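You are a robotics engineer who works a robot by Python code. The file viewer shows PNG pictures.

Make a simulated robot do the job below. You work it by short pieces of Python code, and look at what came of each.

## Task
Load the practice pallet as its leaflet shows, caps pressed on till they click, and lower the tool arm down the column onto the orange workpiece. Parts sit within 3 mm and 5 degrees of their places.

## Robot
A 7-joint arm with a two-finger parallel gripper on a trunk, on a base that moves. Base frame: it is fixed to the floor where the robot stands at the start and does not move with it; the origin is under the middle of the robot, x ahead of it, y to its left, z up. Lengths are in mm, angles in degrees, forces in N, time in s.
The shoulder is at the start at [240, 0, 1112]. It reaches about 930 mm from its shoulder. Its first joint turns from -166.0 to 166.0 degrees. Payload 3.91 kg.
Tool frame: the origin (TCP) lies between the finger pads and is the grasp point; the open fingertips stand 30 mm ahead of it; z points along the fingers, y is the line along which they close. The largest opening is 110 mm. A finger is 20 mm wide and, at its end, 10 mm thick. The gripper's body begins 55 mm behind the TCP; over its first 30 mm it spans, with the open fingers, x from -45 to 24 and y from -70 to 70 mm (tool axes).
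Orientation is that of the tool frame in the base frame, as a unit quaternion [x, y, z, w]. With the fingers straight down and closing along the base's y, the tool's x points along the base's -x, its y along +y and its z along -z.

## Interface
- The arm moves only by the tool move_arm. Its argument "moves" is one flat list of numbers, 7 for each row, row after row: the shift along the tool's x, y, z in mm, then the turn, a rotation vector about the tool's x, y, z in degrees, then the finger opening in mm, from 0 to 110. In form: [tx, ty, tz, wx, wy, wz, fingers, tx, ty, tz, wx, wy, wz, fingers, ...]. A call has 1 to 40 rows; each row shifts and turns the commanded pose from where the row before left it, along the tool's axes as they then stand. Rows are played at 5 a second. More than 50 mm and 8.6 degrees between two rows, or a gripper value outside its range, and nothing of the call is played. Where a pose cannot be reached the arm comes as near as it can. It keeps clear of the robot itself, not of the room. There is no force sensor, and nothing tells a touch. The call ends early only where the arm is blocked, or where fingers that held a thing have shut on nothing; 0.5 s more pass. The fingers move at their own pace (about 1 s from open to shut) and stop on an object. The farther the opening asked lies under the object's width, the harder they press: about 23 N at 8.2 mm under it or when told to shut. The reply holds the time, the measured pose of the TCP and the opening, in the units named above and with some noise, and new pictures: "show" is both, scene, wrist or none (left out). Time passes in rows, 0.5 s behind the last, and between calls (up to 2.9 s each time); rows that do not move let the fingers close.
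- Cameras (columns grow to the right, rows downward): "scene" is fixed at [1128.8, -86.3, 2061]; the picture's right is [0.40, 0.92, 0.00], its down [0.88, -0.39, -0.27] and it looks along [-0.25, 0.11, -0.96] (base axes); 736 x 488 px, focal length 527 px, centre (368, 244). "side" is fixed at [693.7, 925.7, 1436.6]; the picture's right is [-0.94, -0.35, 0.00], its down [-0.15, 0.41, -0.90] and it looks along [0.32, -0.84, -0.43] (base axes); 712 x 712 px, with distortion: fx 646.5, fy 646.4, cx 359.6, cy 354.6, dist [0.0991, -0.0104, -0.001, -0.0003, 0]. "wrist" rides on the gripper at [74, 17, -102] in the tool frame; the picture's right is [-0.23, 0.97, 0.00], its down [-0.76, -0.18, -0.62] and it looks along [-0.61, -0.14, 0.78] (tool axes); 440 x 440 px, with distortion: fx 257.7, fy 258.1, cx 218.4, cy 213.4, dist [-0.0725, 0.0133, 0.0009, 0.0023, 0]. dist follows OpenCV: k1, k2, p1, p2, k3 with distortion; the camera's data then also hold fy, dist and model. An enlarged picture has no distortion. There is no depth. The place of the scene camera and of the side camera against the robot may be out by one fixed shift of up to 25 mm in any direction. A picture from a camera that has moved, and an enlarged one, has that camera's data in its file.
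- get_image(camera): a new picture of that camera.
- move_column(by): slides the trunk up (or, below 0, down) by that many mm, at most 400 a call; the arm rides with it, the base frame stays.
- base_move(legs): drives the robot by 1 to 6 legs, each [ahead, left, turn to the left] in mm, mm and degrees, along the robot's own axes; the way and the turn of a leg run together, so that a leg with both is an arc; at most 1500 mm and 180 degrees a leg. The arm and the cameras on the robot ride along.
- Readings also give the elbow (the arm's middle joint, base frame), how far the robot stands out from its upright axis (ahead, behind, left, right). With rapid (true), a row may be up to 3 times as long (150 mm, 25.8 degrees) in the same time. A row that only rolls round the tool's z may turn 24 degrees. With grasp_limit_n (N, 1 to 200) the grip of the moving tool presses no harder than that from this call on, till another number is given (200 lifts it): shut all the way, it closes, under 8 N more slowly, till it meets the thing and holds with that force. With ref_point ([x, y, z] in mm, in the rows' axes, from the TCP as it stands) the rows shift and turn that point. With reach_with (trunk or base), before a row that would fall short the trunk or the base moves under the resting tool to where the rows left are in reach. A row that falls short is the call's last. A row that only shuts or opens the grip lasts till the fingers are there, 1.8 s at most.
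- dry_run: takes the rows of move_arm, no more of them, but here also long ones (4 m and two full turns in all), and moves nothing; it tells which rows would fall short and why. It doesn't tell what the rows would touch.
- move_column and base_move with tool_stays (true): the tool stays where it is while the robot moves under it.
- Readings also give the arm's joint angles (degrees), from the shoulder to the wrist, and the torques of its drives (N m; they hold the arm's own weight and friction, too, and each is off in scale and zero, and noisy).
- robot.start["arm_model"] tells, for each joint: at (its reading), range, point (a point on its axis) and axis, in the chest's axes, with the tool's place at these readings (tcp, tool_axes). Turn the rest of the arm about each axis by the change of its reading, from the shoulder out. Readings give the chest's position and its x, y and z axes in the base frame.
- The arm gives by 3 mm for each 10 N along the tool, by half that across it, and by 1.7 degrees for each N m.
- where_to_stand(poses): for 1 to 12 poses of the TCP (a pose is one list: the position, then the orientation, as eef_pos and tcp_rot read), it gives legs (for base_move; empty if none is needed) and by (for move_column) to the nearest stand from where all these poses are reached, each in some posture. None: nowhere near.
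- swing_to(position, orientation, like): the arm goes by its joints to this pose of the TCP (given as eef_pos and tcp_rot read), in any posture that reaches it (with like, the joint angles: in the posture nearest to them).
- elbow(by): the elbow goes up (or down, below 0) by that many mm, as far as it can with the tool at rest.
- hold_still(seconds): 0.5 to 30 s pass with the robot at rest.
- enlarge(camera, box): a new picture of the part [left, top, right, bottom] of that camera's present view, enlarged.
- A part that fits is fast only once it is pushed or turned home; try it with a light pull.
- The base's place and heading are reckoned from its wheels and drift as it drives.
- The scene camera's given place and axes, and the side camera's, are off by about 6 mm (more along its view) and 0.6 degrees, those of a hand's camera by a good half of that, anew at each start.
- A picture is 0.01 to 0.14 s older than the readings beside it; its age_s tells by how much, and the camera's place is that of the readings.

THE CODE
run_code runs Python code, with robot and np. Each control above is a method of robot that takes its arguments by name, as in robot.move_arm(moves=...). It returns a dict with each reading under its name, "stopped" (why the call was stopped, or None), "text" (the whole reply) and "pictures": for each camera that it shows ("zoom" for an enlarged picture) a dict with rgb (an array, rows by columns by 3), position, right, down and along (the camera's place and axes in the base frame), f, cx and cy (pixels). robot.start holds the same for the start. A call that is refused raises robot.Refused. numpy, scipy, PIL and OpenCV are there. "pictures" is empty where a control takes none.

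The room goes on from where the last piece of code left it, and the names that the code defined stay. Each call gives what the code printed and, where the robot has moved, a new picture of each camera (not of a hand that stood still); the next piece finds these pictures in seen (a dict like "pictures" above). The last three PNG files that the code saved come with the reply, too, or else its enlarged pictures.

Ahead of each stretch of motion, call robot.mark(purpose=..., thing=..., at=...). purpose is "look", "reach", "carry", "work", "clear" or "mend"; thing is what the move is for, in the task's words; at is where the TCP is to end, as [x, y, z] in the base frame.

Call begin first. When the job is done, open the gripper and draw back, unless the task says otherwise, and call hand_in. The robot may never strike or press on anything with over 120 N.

Request:
begin()

```text
The code runs in /workdir/runs/start0.
time: 0.0
eef_pos: [358.2, -282.7, 1185.5]
tcp_rot: [0.0, 1.0, 0.001, -0.001]
opening: 109.9
joint angles: [-2.2, 111.6, 52.8, 121.7, 50.6, 106.6, 47.1]
joint torques: [0.1, 11.03, -6.43, -4.6, -0.01, -0.03, -0.04]
elbow: [568.5, -16.2, 1266.9]
trunk travel left (down, up): [-627.0, 55.0]
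robot x, y, heading: [3.1, -1.1, 0.1]
stands out: [645.0, 340.0, 340.0, 352.0]
chest position: [140.2, 1.6, 1112.9]
chest axes: [[1.0, 0.0, 0.0], [0.0, 1.0, 0.0], [0.0, 0.0, 1.0]]
at 0 s; pictures: scene, wrist, side
```

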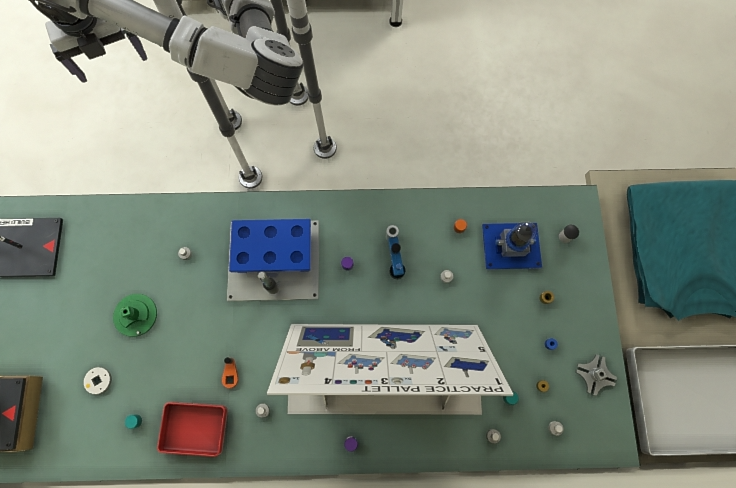

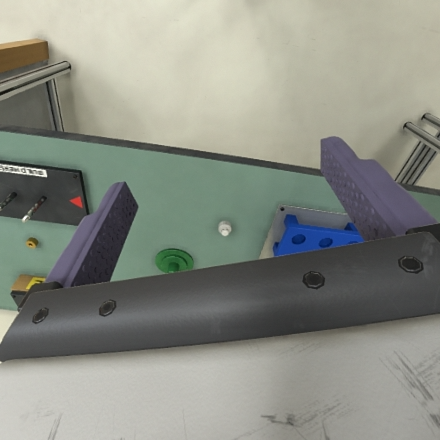

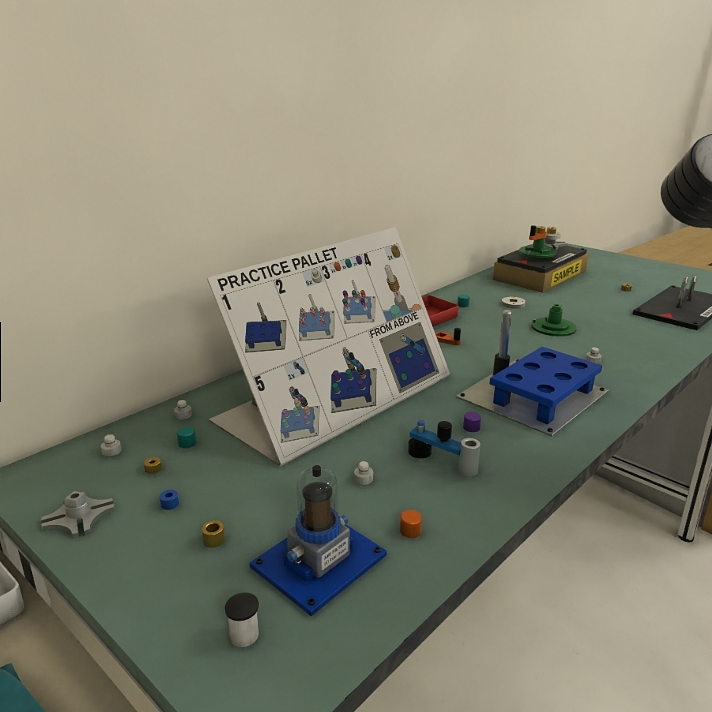

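```python
from PIL import Image
import cv2
print(robot.start.keys())
print(robot.start['arm_model'])
for k,v in robot.start['pictures'].items():
    print(k,{a:b for a,b in v.items() if a!='rgb'})
r=robot.enlarge(camera='side',box=[200,220,460,480])
z=r['pictures']['zoom']; print(z['rgb'].shape,{a:b for a,b in z.items() if a!='rgb'})
Image.fromarray(z['rgb']).save('a.png')
r=robot.enlarge(camera='scene',box=[260,310,520,410])
z=r['pictures']['zoom']; print(z['rgb'].shape)
Image.fromarray(z['rgb'][::-1,::-1]).save('b.png')
```

```text
dict_keys(['stopped', 'text', 'time', 'eef_pos', 'tcp_rot', 'opening', 'joint angles', 'joint torques', 'elbow', 'trunk travel left (down, up)', 'robot x, y, heading', 'stands out', 'chest position', 'chest axes', 'pictures', 'arm_model'])
{'at': [-2.24, 111.59, 52.75, 121.7, 50.57, 106.57, 47.15], 'range': [[-164.0, 164.0], [-66.0, 124.0], [-147.0, 147.0], [2.0, 147.0], [-164.0, 164.0], [-115.0, 115.0], [-172.0, 172.0]], 'point': [[100.0, 0.0, 100.0], [100.0, 0.0, 0.0], [200.3, 3.9, 39.7], [427.7, -15.3, 152.3], [377.1, -110.1, 206.7], [217.7, -282.3, 276.6], [217.7, -282.3, 206.6]], 'axis': [[0.0, 0.0, -1.0], [0.0391, -0.9992, 0.0], [0.9291, 0.0363, 0.368], [0.3163, -0.5934, -0.7402], [-0.6511, -0.7032, 0.2855], [0.7338, -0.6794, 0.0001], [-0.0001, -0.0002, -1.0]], 'slides': [False, False, False, False, False, False, False], 'tcp': [217.6, -282.3, 71.6], 'tool_axes': [[-1.0, -0.001, 0.0001], [-0.001, 1.0, -0.0002], [-0.0001, -0.0002, -1.0]]}
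scene {'position': array([1128.8,  -86.3, 2061. ]), 'right': array([0.4025, 0.9154, 0.    ]), 'down': array([ 0.8811, -0.3874, -0.2711]), 'along': array([-0.2482,  0.1091, -0.9625]), 'f': 527.4, 'cx': 368.0, 'cy': 244.0, 'age_s': 0.12}
wrist {'position': array([ 283.4, -264.7, 1285.4]), 'right': array([ 0.2264,  0.974 , -0.001 ]), 'down': array([ 0.7611, -0.1763,  0.6242]), 'along': array([ 0.6078, -0.142 , -0.7813]), 'f': 257.7, 'cx': 218.4, 'cy': 213.4, 'fy': 258.1, 'dist': array([-0.0725,  0.0133,  0.0009,  0.0023,  0.    ]), 'model': 'radial', 'age_s': 0.038}
side {'position': array([ 693.7,  925.7, 1436.6]), 'right': array([-0.9363, -0.3512,  0.    ]), 'down': array([-0.1521,  0.4055, -0.9014]), 'along': array([ 0.3166, -0.844 , -0.433 ]), 'f': 646.5, 'cx': 359.6, 'cy': 354.6, 'fy': 646.4, 'dist': array([ 0.0991, -0.0104, -0.001 , -0.0003,  0.    ]), 'model': 'radial', 'age_s': 0.066}
(712, 712, 3) {'position': array([ 693.7,  925.7, 1436.6]), 'right': array([-0.9363, -0.3512,  0.    ]), 'down': array([-0.1521,  0.4055, -0.9014]), 'along': array([ 0.3166, -0.844 , -0.433 ]), 'f': 1777.5, 'cx': 436.2, 'cy': 368.2, 'age_s': 0.066}
(488, 736, 3)
at 0 s; pictures: a.png, b.png
```

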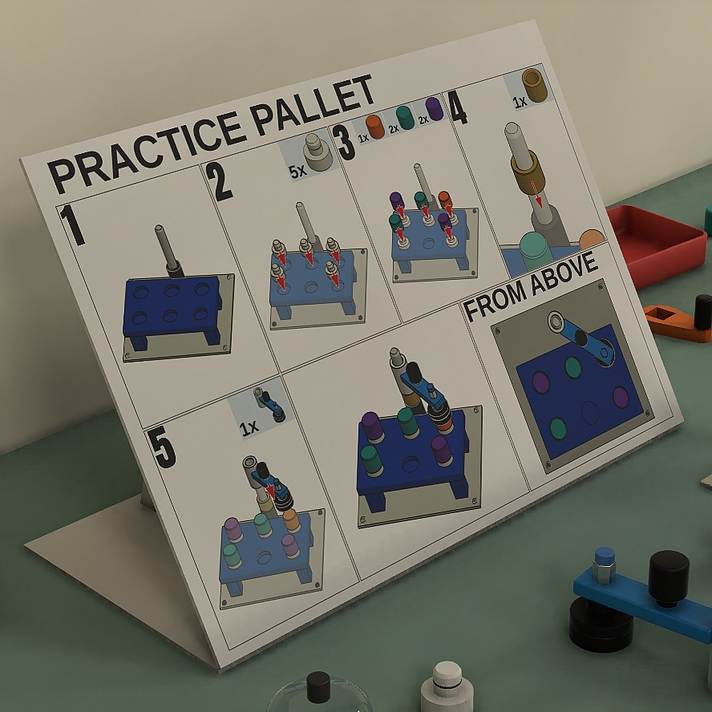

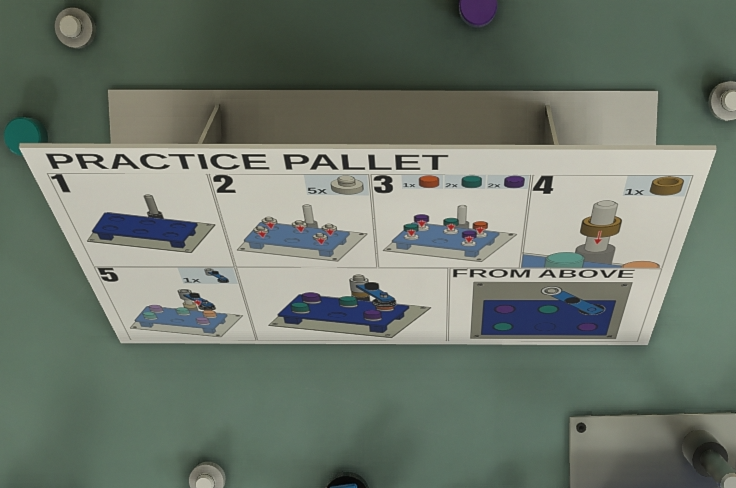

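```python
def zoom(cam,box,name=None):
    r=robot.enlarge(camera=cam,box=box)
    z=r['pictures']['zoom']
    if name: Image.fromarray(z['rgb']).save(name)
    return z
zoom('side',[270,255,390,375],'a.png')
zoom('side',[340,225,450,335],'b.png')
zoom('side',[320,310,450,440],'c.png');
```

```text
at 0 s; pictures: a.png, b.png, c.png
```

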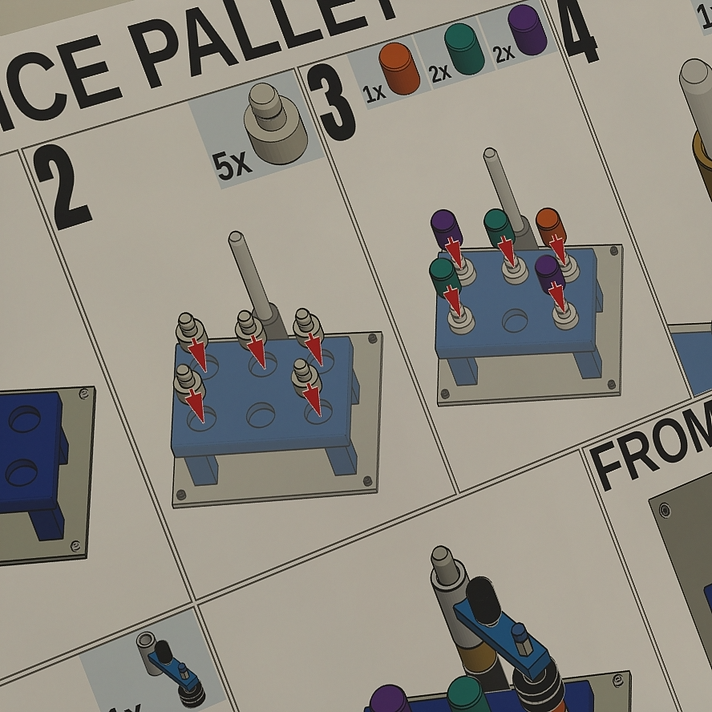

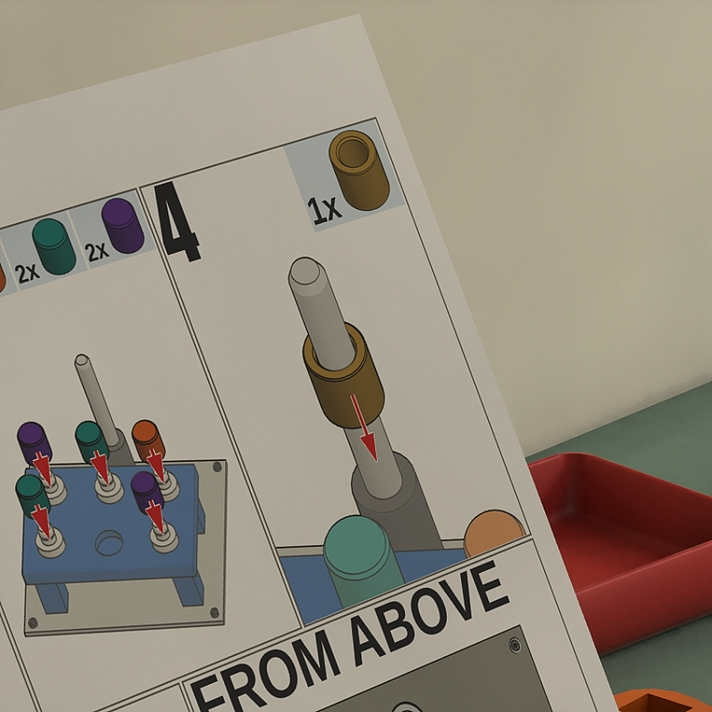

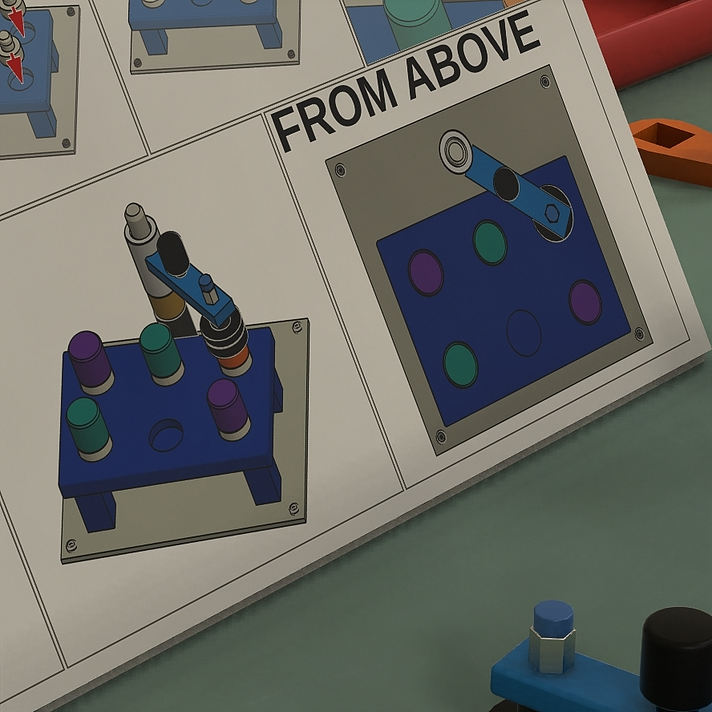

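```python
zoom('side',[450,290,620,460],'a.png')
zoom('side',[340,390,500,550],'b.png')
zoom('side',[80,385,260,565],'c.png');
```

```text
at 0 s; pictures: a.png, b.png, c.png
```

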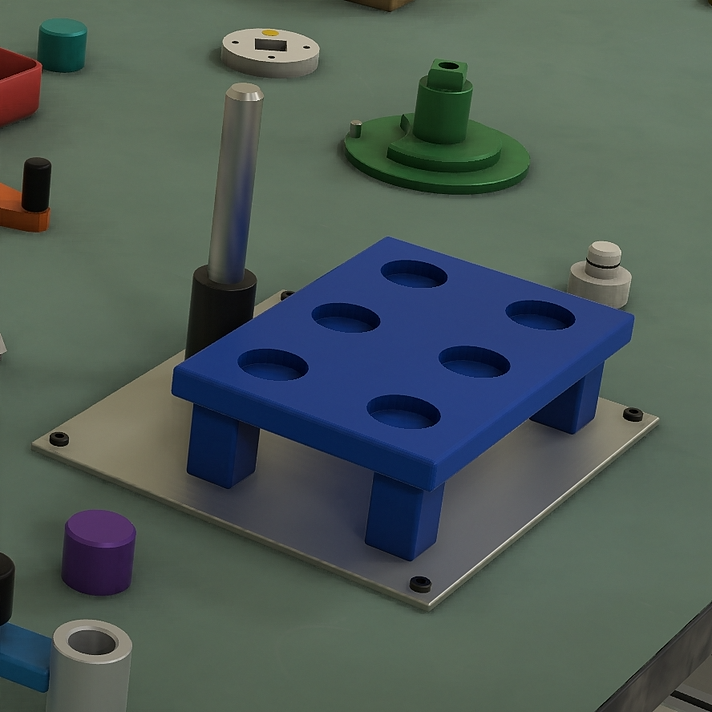

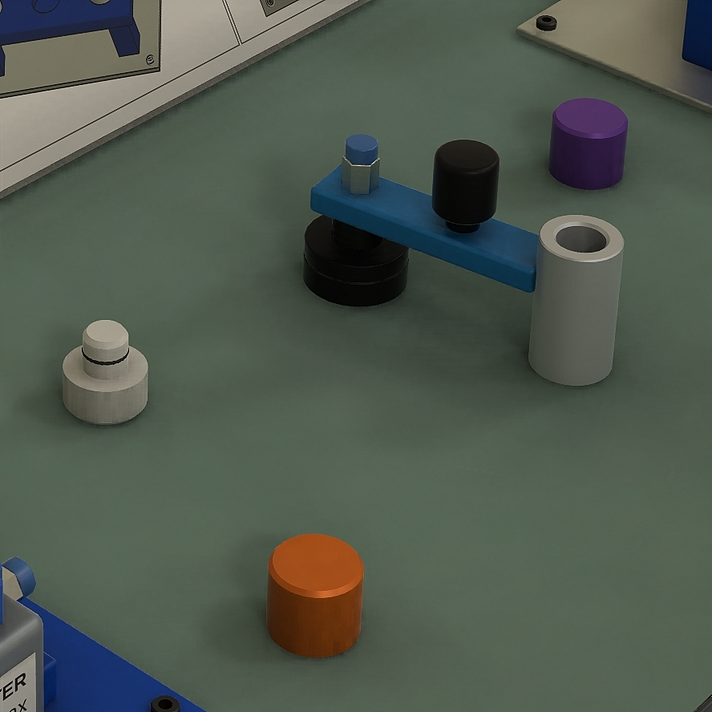

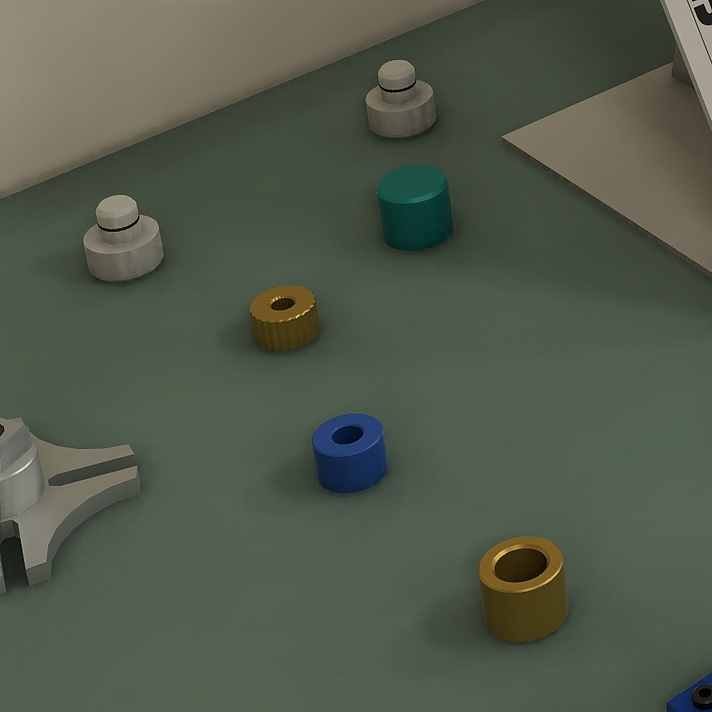

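```python
zoom('scene',[160,200,370,340],'a.png')
zoom('scene',[370,200,590,346],'b.png')
zoom('scene',[440,320,650,460],'c.png');
```

```text
at 0 s; pictures: a.png, b.png, c.png
```

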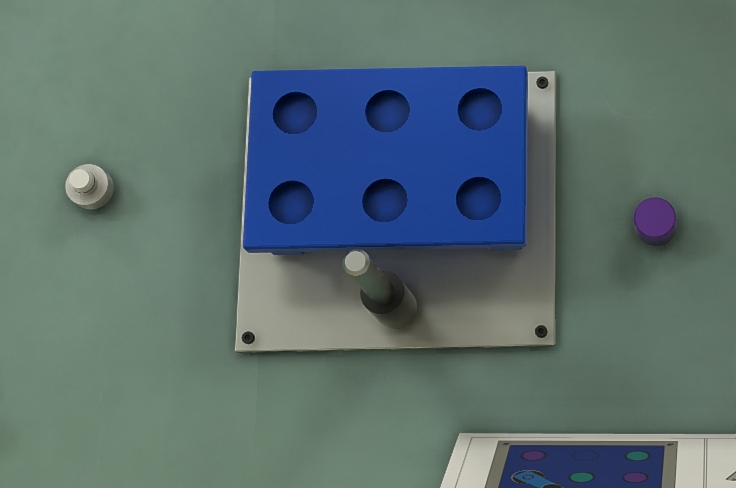

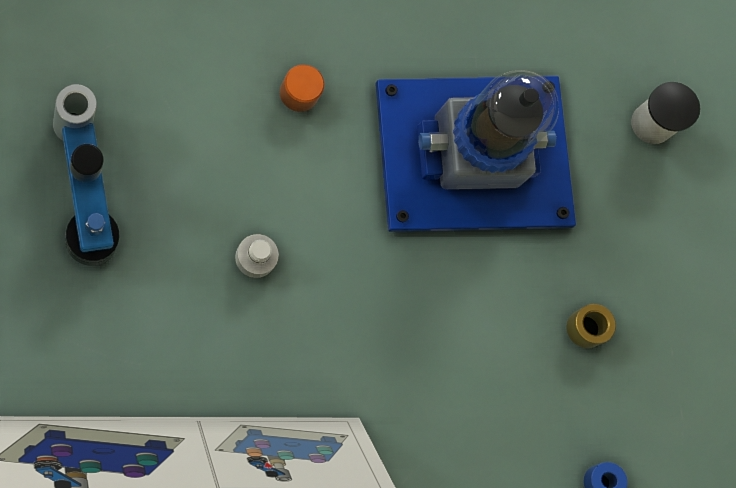

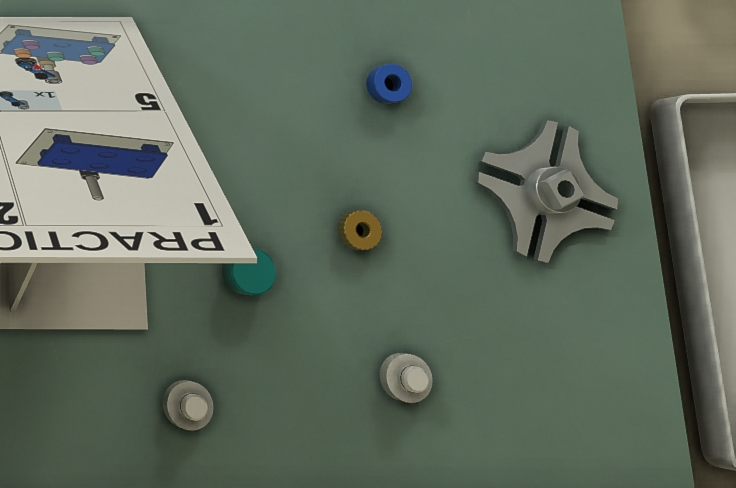

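```python
zoom('scene',[100,340,310,480],'a.png')
zoom('scene',[240,360,420,480],'b.png')
zoom('side',[400,200,712,512],'c.png');
```

```text
at 0 s; pictures: a.png, b.png, c.png
```

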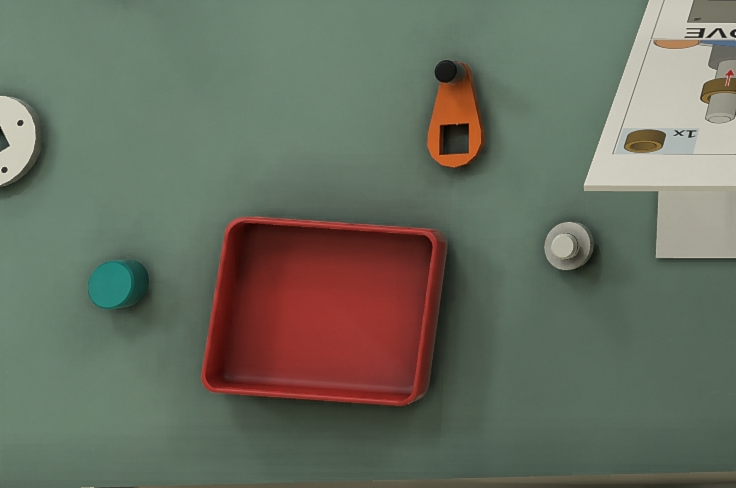

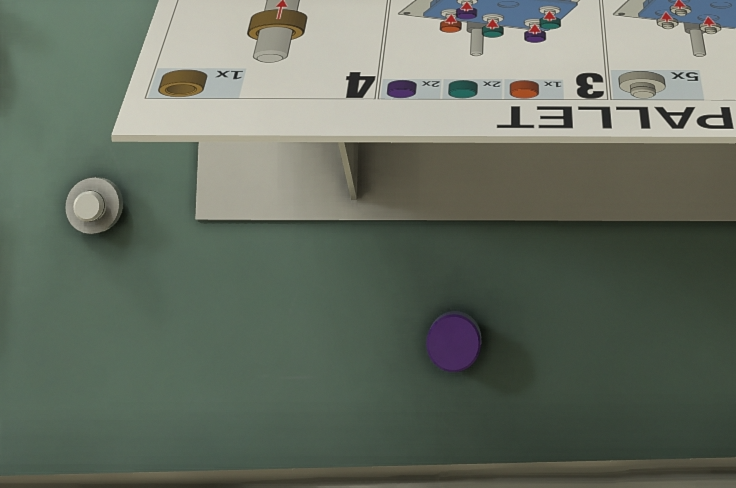

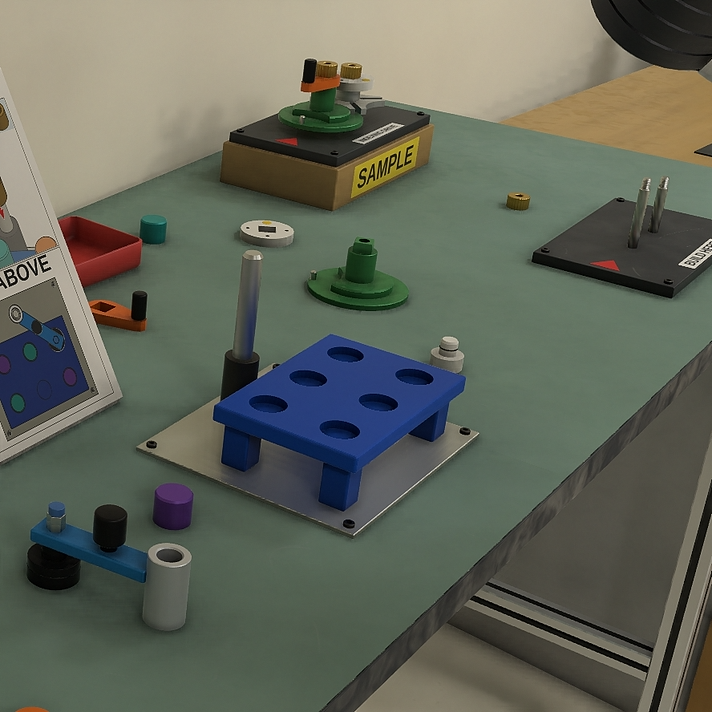

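```python
from scipy.spatial.transform import Rotation as Rot
from scipy.optimize import least_squares
np.set_printoptions(precision=2,suppress=True,linewidth=150)
def camR(c): 
    M=np.array([c['right'],c['down'],c['along']],float)
    U,_,Vt=np.linalg.svd(M); return U@Vt
def norm_xy(c,uv):
    uv=np.array(uv,float).reshape(-1,2)
    if 'dist' in c and c['dist'] is not None:
        K=np.array([[c['f'],0,c['cx']],[0,c.get('fy',c['f']),c['cy']],[0,0,1]])
        return cv2.undistortPoints(uv.reshape(-1,1,2),K,np.array(c['dist'],float)).reshape(-1,2)
    return (uv-[c['cx'],c['cy']])/c['f']
def ray(c,uv):
    xy=norm_xy(c,uv)[0]
    d=camR(c).T@np.array([xy[0],xy[1],1]); return np.array(c['position'],float),d/np.linalg.norm(d)
def proj(c,P):
    P=np.array(P,float).reshape(-1,3)
    q=(P-c['position'])@camR(c).T
    if 'dist' in c and c['dist'] is not None:
        K=np.array([[c['f'],0,c['cx']],[0,c.get('fy',c['f']),c['cy']],[0,0,1]])
        return cv2.projectPoints(q,np.zeros(3),np.zeros(3),K,np.array(c['dist'],float))[0].reshape(-1,2)
    return q[:,:2]/q[:,2:]*c['f']+[c['cx'],c['cy']]
def tri(*rays):
    A=np.zeros((3,3));b=np.zeros(3)
    for o,d in rays:
        M=np.eye(3)-np.outer(d,d);A+=M;b+=M@o
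    p=np.linalg.solve(A,b)
    return p,[float(np.round(np.linalg.norm(np.cross(p-o,d)),1)) for o,d in rays]
def onz(c,uv,z):
    o,d=ray(c,uv); return o+d*(z-o[2])/d[2]
Z={}
Z['s1']=zoom('side',[450,290,620,460]);Z['s2']=zoom('side',[340,390,500,550]);Z['s3']=zoom('side',[80,385,260,565])
Z['c1']=zoom('scene',[160,200,370,340]);Z['c2']=zoom('scene',[370,200,590,346]);Z['c3']=zoom('scene',[440,320,650,460])
Z['c4']=zoom('scene',[100,340,310,480]);Z['c5']=zoom('scene',[240,360,420,480]);Z['s4']=zoom('side',[200,220,460,480])
pairs={'col top':('s1',(245,89),'c1',(356,263)),
'pegA top':('s1',(604,247),'c1',(81,180)),
'hole far R':('s1',(414,274),'c1',(291,202)),
'hole far M':('s1',(345.5,318),'c1',(384.5,200)),
'hole far L':('s1',(273,364.5),'c1',(478.5,198.5)),
'hole near R':('s1',(540,315),'c1',(295,112.5)),
'hole near M':('s1',(474,361.5),'c1',(387,110.5)),
'hole near L':('s1',(403.5,412),'c1',(479.5,108.5)),
'screw nl':('s1',(420,582),'c1',(542,82)),
'screw fl':('s1',(59,437),'c1',(541,331)),
'plate fl':('s1',(32,444),'c1',(555,344)),
'plate nl':('s1',(429,605),'c1',(555,71)),
'purple1 top':('s1',(100,527),'c1',(654.5,216.5)),
'teal2 top':('s1',(62,26),'c4',(111,285)),
'orange top':('s2',(316,562),'c2',(303,85)),
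'pegB top':('s2',(105,331),'c2',(260,250)),
'sleeve top':('s2',(581,237),'c2',(76,104)),
'knob top':('s2',(466,155),'c2',(87,159)),
'nipple top':('s2',(362,142),'c2',(96,222)),
'brass top':('s3',(521,563),'c2',(595,324)),
'blue top':('s3',(348,434),'c3',(393,82)),
'nut top':('s3',(283,303),'c3',(363,230)),
'pegC top':('s3',(396,69),'c3',(195,407)),
'pegD top':('s3',(117,205),'c3',(415,379)),
'teal1 top':('s3',(413,183),'c3',(253,273)),
'leaf top L':('s4',(20,158),'c3',(257,262)),
'leaf top R':('s4',(535,20),'c5',(111,137)),
'leaf bot L':('s4',(220,668),'c3',(131,17)),
'leaf bot R':('s4',(684,421),'c1',(459,433)),
'leaf foot L':('s3',(502,138),'c3',(148,329)),
}
T={}
for k,(a,ua,b,ub) in pairs.items():
    p,e=tri(ray(Z[a],ua),ray(Z[b],ub));T[k]=p;print(k,p,e)
```

```text
col top [ 827.92 -193.57  997.71] [0.1, 0.1]
pegA top [ 668.57 -353.02  878.52] [0.8, 0.8]
hole far R [ 748.41 -226.79  907.42] [0.7, 0.7]
hole far M [ 771.53 -170.92  907.5 ] [0.7, 0.7]
hole far L [ 794.74 -114.95  907.81] [0.3, 0.3]
hole near R [ 692.63 -203.57  907.58] [0.8, 0.8]
hole near M [ 715.67 -147.83  907.78] [0.7, 0.7]
hole near L [738.66 -91.81 907.82] [0.6, 0.6]
screw nl [721.32 -45.69 857.9 ] [0.6, 0.6]
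screw fl [ 881.27 -111.64  857.85] [0.5, 0.5]
plate fl [ 892.17 -106.58  854.82] [0.2, 0.2]
plate nl [716.45 -34.39 854.99] [0.5, 0.5]
purple1 top [844.16 -13.3  875.53] [0.6, 0.6]
teal2 top [ 981.4  -572.87  873.9 ] [1.2, 1.2]
orange top [868.96 266.46 874.69] [0.2, 0.2]
pegB top [964.96 185.26 879.76] [0.3, 0.3]
sleeve top [824.53 109.32 902.12] [0.1, 0.1]
knob top [867.19  97.49 917.94] [0.3, 0.3]
nipple top [906.82  86.26 908.02] [0.2, 0.2]
brass top [1102.11  373.04  872.96] [0.3, 0.3]
blue top [1198.09  332.18  869.03] [0.4, 0.4]
nut top [1271.03  271.04  866.4 ] [0.4, 0.4]
pegC top [1319.46  123.76  879.75] [0.4, 0.4]
pegD top [1359.33  253.79  879.85] [0.8, 0.8]
teal1 top [1264.83  193.35  875.35] [0.0, 0.0]
leaf top L [1232.31  139.54 1119.66] [0.8, 0.8]
leaf top R [1060.04 -246.58 1117.67] [0.4, 0.4]
leaf bot L [1093.6   200.33  857.7 ] [0.7, 0.7]
leaf bot R [ 922.08 -185.98  856.56] [0.7, 0.7]
leaf foot L [1270.58  122.38  854.75] [0.1, 0.1]
at 0 s; pictures: 022_zoom.png, 023_zoom.png, 024_zoom.png
```

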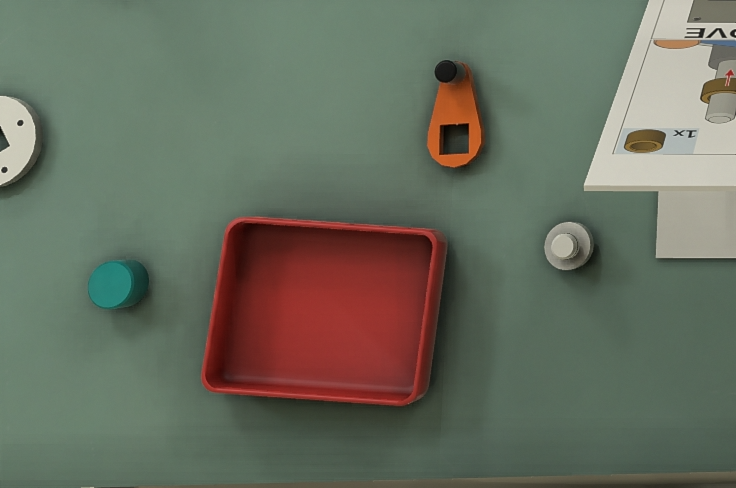

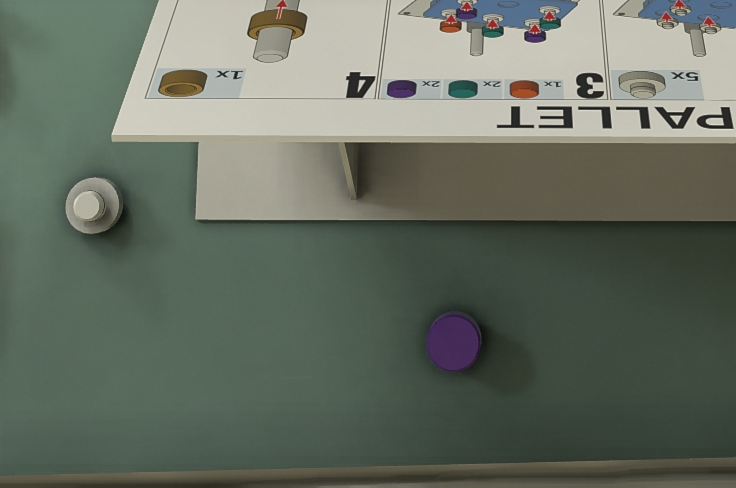

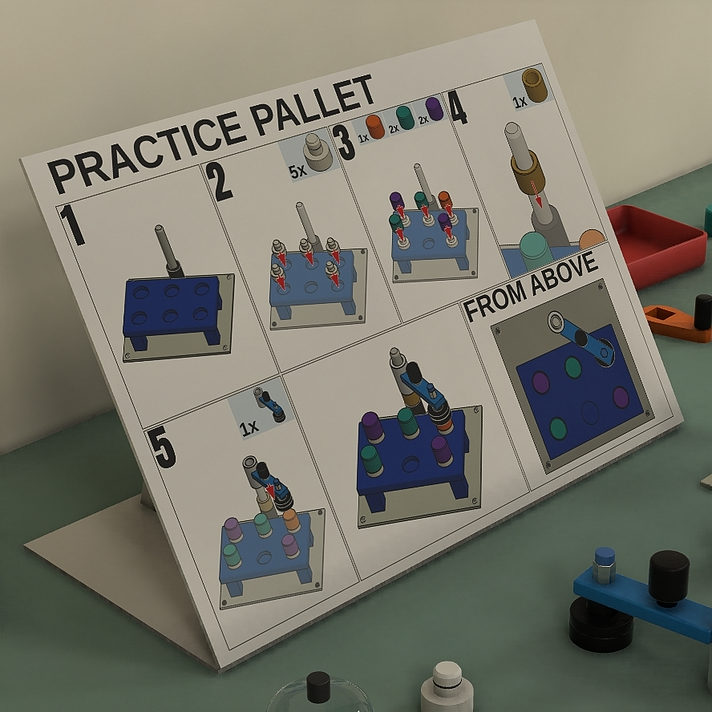

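```python
sc=robot.start['pictures']['scene']; sd=robot.start['pictures']['side']
for uv in [(0,196),(300,190),(597,185),(639,467),(300,476),(0,482)]:
    print(uv,onz(sc,uv,851))
T['pegE top']=onz(Z['c5'],(87,206),879.3); T['purple2 top']=onz(Z['c5'],(453,343),875)
a=onz(sc,(0,196),851);b=onz(sc,(597,185),851)
v=(b-a)/np.linalg.norm(b-a);u=np.array([v[1],-v[0],0]);print(u,v,np.degrees(np.arctan2(u[1],u[0])))
print('front',a@u,'back',onz(sc,(300,476),851)@u,'left',b@v)
for k,p in T.items(): print(k,p,np.round([p@u,p@v],1))
zoom('scene',[0,0,360,240],'a.png');zoom('scene',[20,0,170,100],'b.png');zoom('scene',[300,400,736,488],'c.png');
```

```text
(0, 196) [ 342.78 -724.12  851.  ]
(300, 190) [623.58 -46.49 851.  ]
(597, 185) [905.55 627.51 851.  ]
(639, 467) [1500.83  380.63  851.  ]
(300, 476) [1226.68 -286.89  851.  ]
(0, 482) [ 982.23 -872.01  851.  ]
[ 0.92 -0.38  0.  ] [0.38 0.92 0.  ] -22.604911250647632
front 594.782474980345 back 1242.7204152209176 left 927.3672160118841
col top [ 827.92 -193.57  997.71] [838.7 139.5]
pegA top [ 668.57 -353.02  878.52] [752.9 -68.9]
hole far R [ 748.41 -226.79  907.42] [778.1  78.3]
hole far M [ 771.53 -170.92  907.5 ] [778.  138.8]
hole far L [ 794.74 -114.95  907.81] [777.9 199.4]
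hole near R [ 692.63 -203.57  907.58] [717.7  78.3]
hole near M [ 715.67 -147.83  907.78] [717.5 138.6]
hole near L [738.66 -91.81 907.82] [717.2 199.2]
screw nl [721.32 -45.69 857.9 ] [683.5 235.1]
screw fl [ 881.27 -111.64  857.85] [856.5 235.7]
plate fl [ 892.17 -106.58  854.82] [864.6 244.5]
plate nl [716.45 -34.39 854.99] [674.6 243.6]
purple1 top [844.16 -13.3  875.53] [784.4 312.2]
teal2 top [ 981.4  -572.87  873.9 ] [1126.2 -151.6]
orange top [868.96 266.46 874.69] [699.8 580. ]
pegB top [964.96 185.26 879.76] [819.6 541.9]
sleeve top [824.53 109.32 902.12] [719.2 417.9]
knob top [867.19  97.49 917.94] [763.1 423.3]
nipple top [906.82  86.26 908.02] [804.  428.2]
brass top [1102.11  373.04  872.96] [874.1 768. ]
blue top [1198.09  332.18  869.03] [978.4 767.2]
nut top [1271.03  271.04  866.4 ] [1069.2  738.8]
pegC top [1319.46  123.76  879.75] [1170.5  621.4]
pegD top [1359.33  253.79  879.85] [1157.3  756.8]
teal1 top [1264.83  193.35  875.35] [1093.3  664.7]
leaf top L [1232.31  139.54 1119.66] [1084.   602.5]
leaf top R [1060.04 -246.58 1117.67] [1073.4  179.8]
leaf bot L [1093.6   200.33  857.7 ] [932.6 605.3]
leaf bot R [ 922.08 -185.98  856.56] [922.7 182.7]
leaf foot L [1270.58  122.38  854.75] [1125.9  601.4]
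pegE top [1070.73 -310.84  879.3 ] [1108.   124.6]
purple2 top [1210.56 -161.67  875.  ] [1179.7  316.1]
at 0 s; pictures: a.png, b.png, c.png
```

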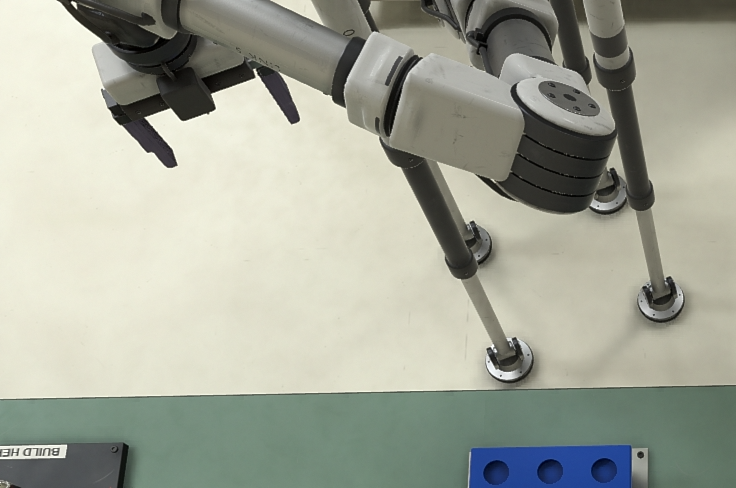

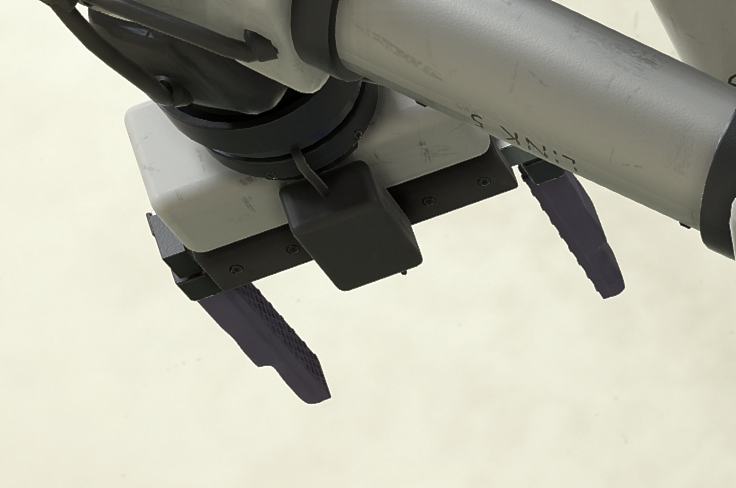

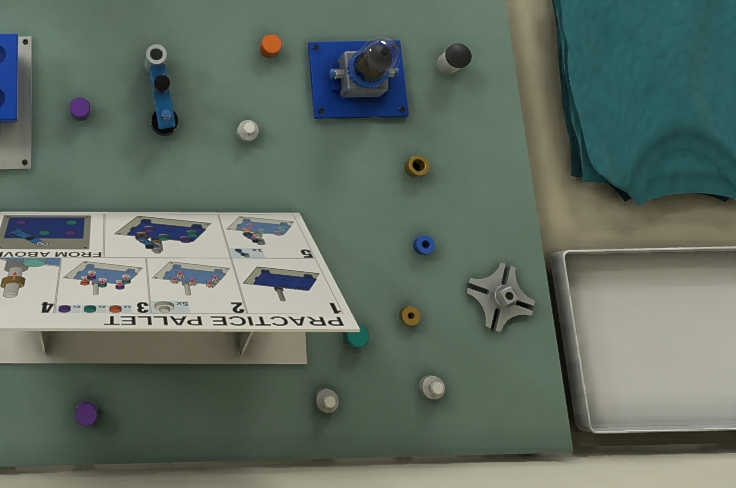

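```python
TH=np.radians(-22.6)
U=np.array([np.cos(TH),np.sin(TH),0]);V=np.array([-np.sin(TH),np.cos(TH),0]);W=np.array([0,0,1.])
def uvz(a,b,c): return a*U+b*V+c*W
def touv(p): p=np.array(p); return np.array([p@U,p@V,p@W]).T
def Rtool(yaw=0,pitch=0,roll=0):
    # yaw: heading relative to table depth axis; pitch>0: fingers point forward (away from the camera side)
    R0=np.array([[-1,0,0],[0,1,0],[0,0,-1.]])
    return Rot.from_euler('z',TH+np.radians(yaw)).as_matrix()@Rot.from_euler('y',-pitch,degrees=True).as_matrix()@Rot.from_euler('x',roll,degrees=True).as_matrix()@R0
def pose(p,R): return [float(x) for x in p]+[float(x) for x in Rot.from_matrix(R).as_quat()]
for k in ['pegA top','pegB top','pegC top','pegD top','pegE top','purple2 top','teal2 top','hole far M']:
    p=T[k]+[0,0,15]
    r=robot.where_to_stand(poses=[pose(p,Rtool())]);print(k,r['text'])
r=robot.where_to_stand(poses=[pose(T[k]+[0,0,15],Rtool()) for k in ['pegA top','pegB top','pegC top','pegD top','pegE top','purple2 top','teal2 top','hole far M']]);print(r['text'])
zoom('scene',[140,0,440,200],'a.png');zoom('side',[470,380,712,712],'b.png');zoom('wrist',[0,0,440,440],'c.png');
```

```text
pegA top legs: []
by: 0.0
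pegB top legs: [[150.0, 150.0, 0.0]]
by: 0.0
pegC top legs: [[525.0, 300.0, 0.0]]
by: 0.0
pegD top legs: [[525.0, 300.0, 0.0]]
by: 0.0
pegE top legs: [[300.0, -75.0, 0.0]]
by: 0.0
purple2 top legs: [[450.0, 0.0, 0.0], [0.0, 0.0, -15.0]]
by: 0.0
teal2 top legs: [[300.0, -225.0, 0.0]]
by: 0.0
hole far M legs: []
by: 0.0
legs: None
by: None
at 0 s; pictures: scene, wrist, side, a.png, b.png, c.png
```

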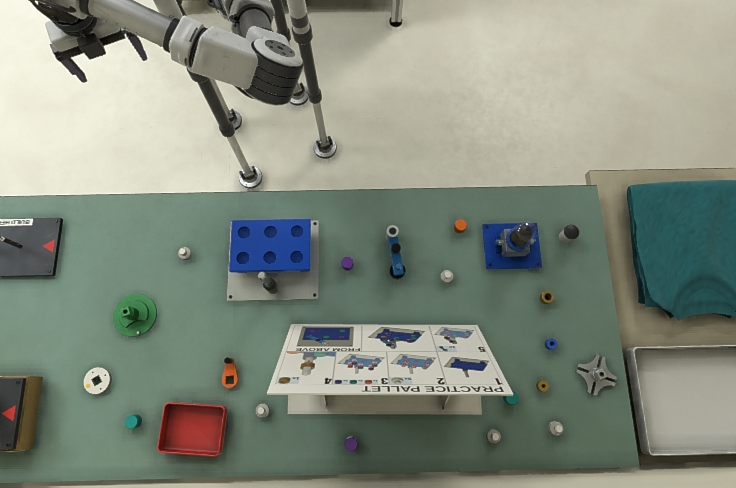

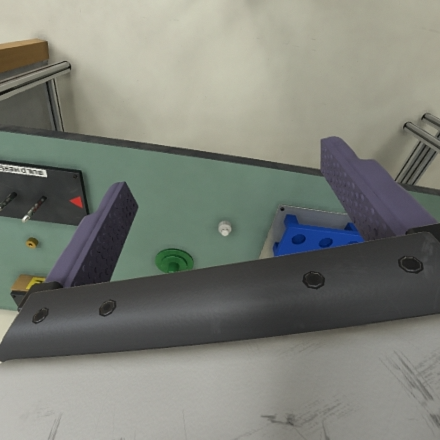

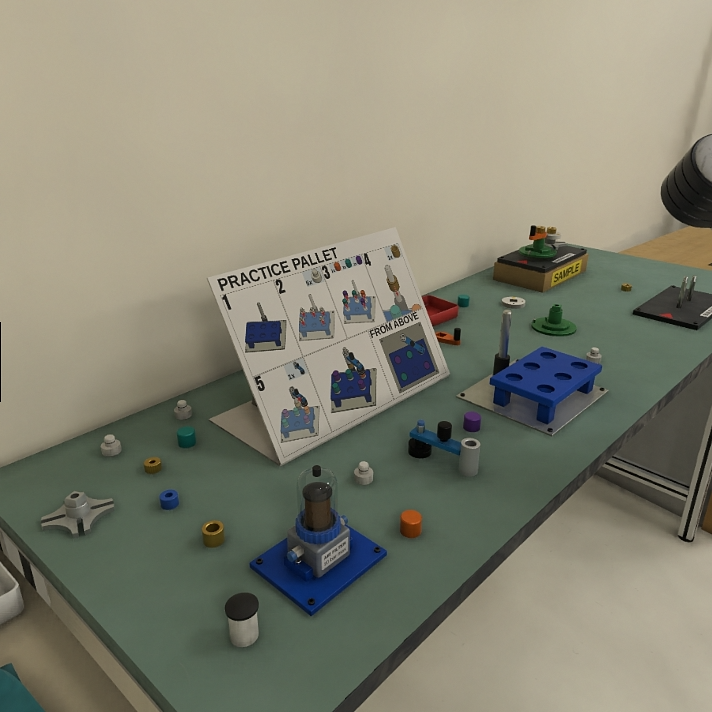

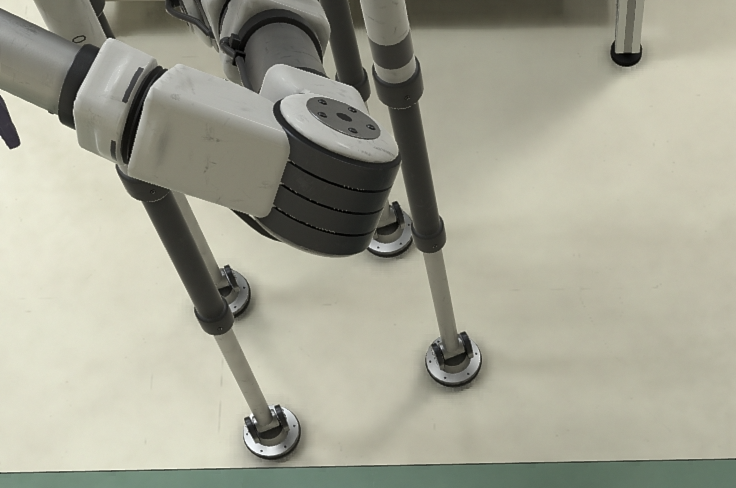

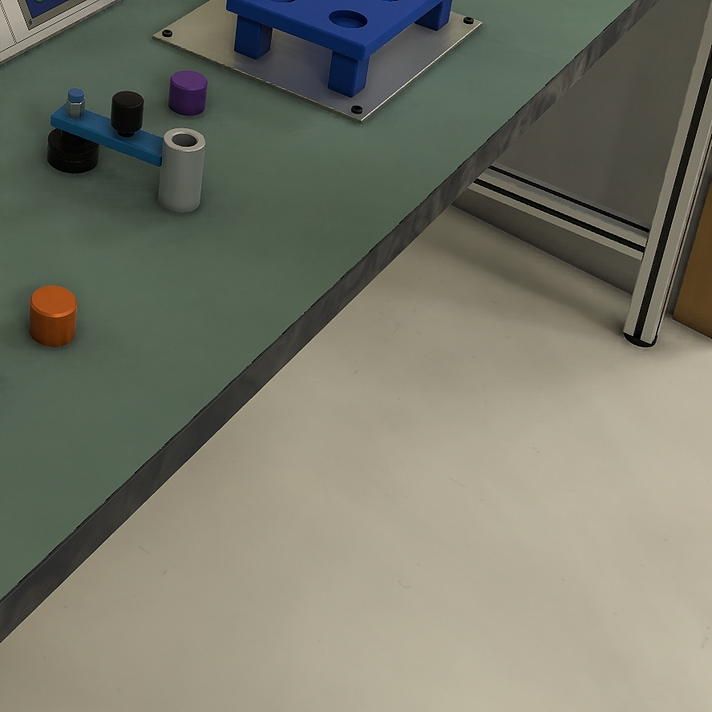

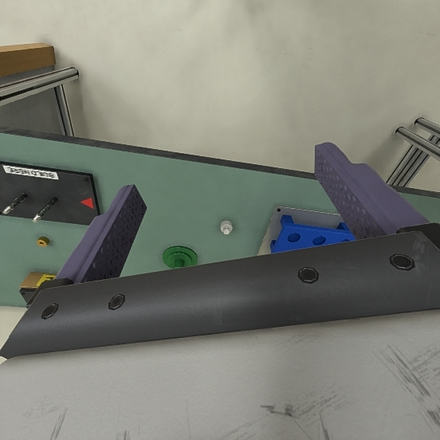

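```python
for uu in [1180,1220,1260,1300,1400,1500]:
    r=robot.where_to_stand(poses=[pose(uvz(uu,316,900),Rtool())]);L=r['legs']
    print(uu,L,r['by'],touv([L[0][0],L[0][1],0]) if L else None)
AM=robot.start['arm_model']
q0=np.array(AM['at']);PTS=np.array(AM['point']);AX=np.array(AM['axis']);AX/=np.linalg.norm(AX,axis=1)[:,None]
TCP0=np.array(AM['tcp']);RT0=np.array(AM['tool_axes']).T;RNG=np.array(AM['range'])
def rod(a,t):
    K=np.array([[0,-a[2],a[1]],[a[2],0,-a[0]],[-a[1],a[0],0]]);return np.eye(3)+np.sin(t)*K+(1-np.cos(t))*K@K
def fk(q):
    R=np.eye(3);t=np.zeros(3);P=[];A=[]
    for i in range(7):
        P.append(R@PTS[i]+t);A.append(R@AX[i])
        Ri=rod(AX[i],np.radians(q[i]-q0[i]))
        t=R@(PTS[i]-Ri@PTS[i])+t;R=R@Ri
    return R@TCP0+t,R@RT0,np.array(P),np.array(A)
p,R,P,A=fk(np.zeros(7));print(p,R,P,A,sep='\n')
for j4 in [2,20,60,90,120,147]:
    p,R,P,A=fk([0,0,0,j4,0,0,0]);print(j4,np.linalg.norm(P[5]-P[1]))
```

```text
1180 [[450.0, 0.0, 0.0], [0.0, 0.0, -15.0]] 0.0 [415.44 172.93   0.  ]
1220 [[450.0, 0.0, 0.0], [0.0, 0.0, -15.0]] 0.0 [415.44 172.93   0.  ]
1260 [[450.0, 0.0, 0.0], [0.0, 0.0, -15.0]] 0.0 [415.44 172.93   0.  ]
1300 [[450.0, 0.0, 0.0], [0.0, 0.0, -15.0]] 0.0 [415.44 172.93   0.  ]
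1400 None None None
1500 None None None
[  99.87   -0.07 -924.95]
[[-1. -0.  0.]
 [-0.  1. -0.]
 [-0. -0. -1.]]
[[ 100.      0.    100.  ]
 [ 100.      0.      0.  ]
 [  99.98   -0.02 -107.94]
 [ 135.26   -0.03 -359.96]
 [  99.92   -0.02 -475.1 ]
 [  99.92   -0.08 -719.95]
 [  99.95   -0.09 -789.95]]
[[ 0.  0. -1.]
 [ 0. -1.  0.]
 [ 0. -0. -1.]
 [ 0. -1.  0.]
 [-0. -0. -1.]
 [ 0. -1.  0.]
 [ 0. -0. -1.]]
2 721.0684686153028
20 721.2661518516668
60 658.7859535011139
90 558.992464686038
120 421.1045633979097
147 272.15745343685353
at 0 s; pictures: scene, wrist, side
```

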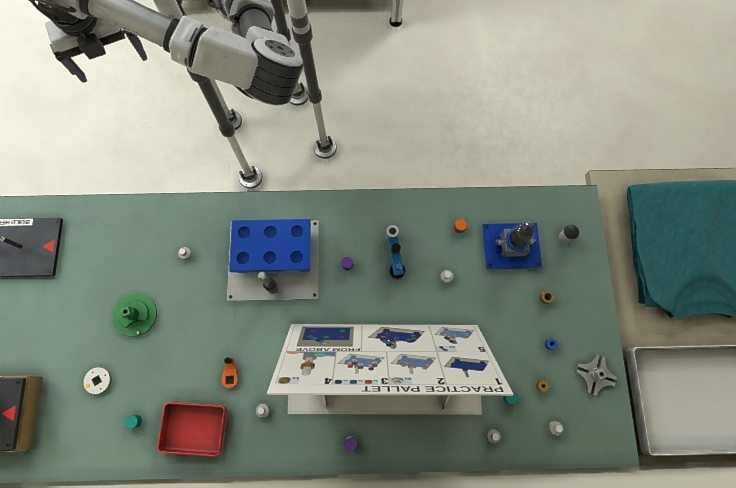

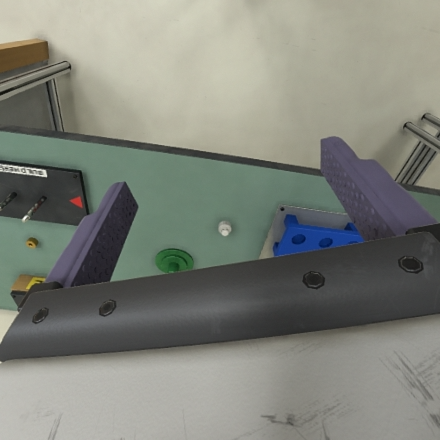

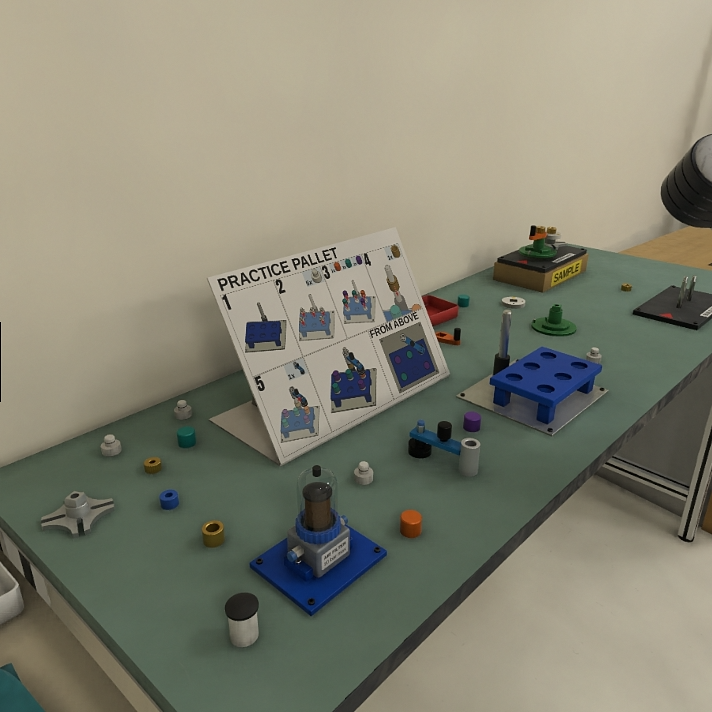

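```python
r=robot.dry_run(moves=[-310,-70,200,0,0,22,50]);print(r['text'])
print({k:v for k,v in r.items() if k not in('text','pictures')})
for uu,vv in [(1330,316),(1360,316),(1300,0),(1340,0),(1380,0),(1300,-200),(1340,-200),(1300,700),(1340,700),(1380,700),(600,1500),(600,-1400),(1180,400),(1180,500)]:
    r=robot.where_to_stand(poses=[pose(uvz(uu,vv,900),Rtool())]);L=r['legs']
    print(uu,vv,L,r['by'],touv([L[0][0],L[0][1],0]) if L else None)
```

```text
every row is in reach
{'stopped': None, 'every row is in reach': ''}
1330 316 [[450.0, 0.0, 0.0], [0.0, 0.0, -15.0]] 0.0 [415.44 172.93   0.  ]
1360 316 None None None
1300 0 [[375.0, -150.0, 0.0], [0.0, 0.0, -15.0]] 0.0 [403.85   5.63   0.  ]
1340 0 None None None
1380 0 None None None
1300 -200 [[300.0, -375.0, 0.0], [0.0, 0.0, -15.0]] 0.0 [ 421.07 -230.92    0.  ]
1340 -200 [[300.0, -375.0, 0.0], [0.0, 0.0, -15.0]] 0.0 [ 421.07 -230.92    0.  ]
1300 700 [[600.0, 375.0, 0.0], [0.0, 0.0, -15.0]] 0.0 [409.82 576.78   0.  ]
1340 700 None None None
1380 700 None None None
600 1500 [[525.0, 750.0, 0.0]] 0.0 [196.46 894.16   0.  ]
600 -1400 [[-225.0, -975.0, 0.0]] 0.0 [ 166.97 -986.6     0.  ]
1180 400 [[450.0, 0.0, 0.0], [0.0, 0.0, -15.0]] 0.0 [415.44 172.93   0.  ]
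1180 500 [[525.0, 225.0, 0.0], [0.0, 0.0, -15.0]] 0.0 [398.22 409.48   0.  ]
at 0 s; pictures: scene, wrist, side
```

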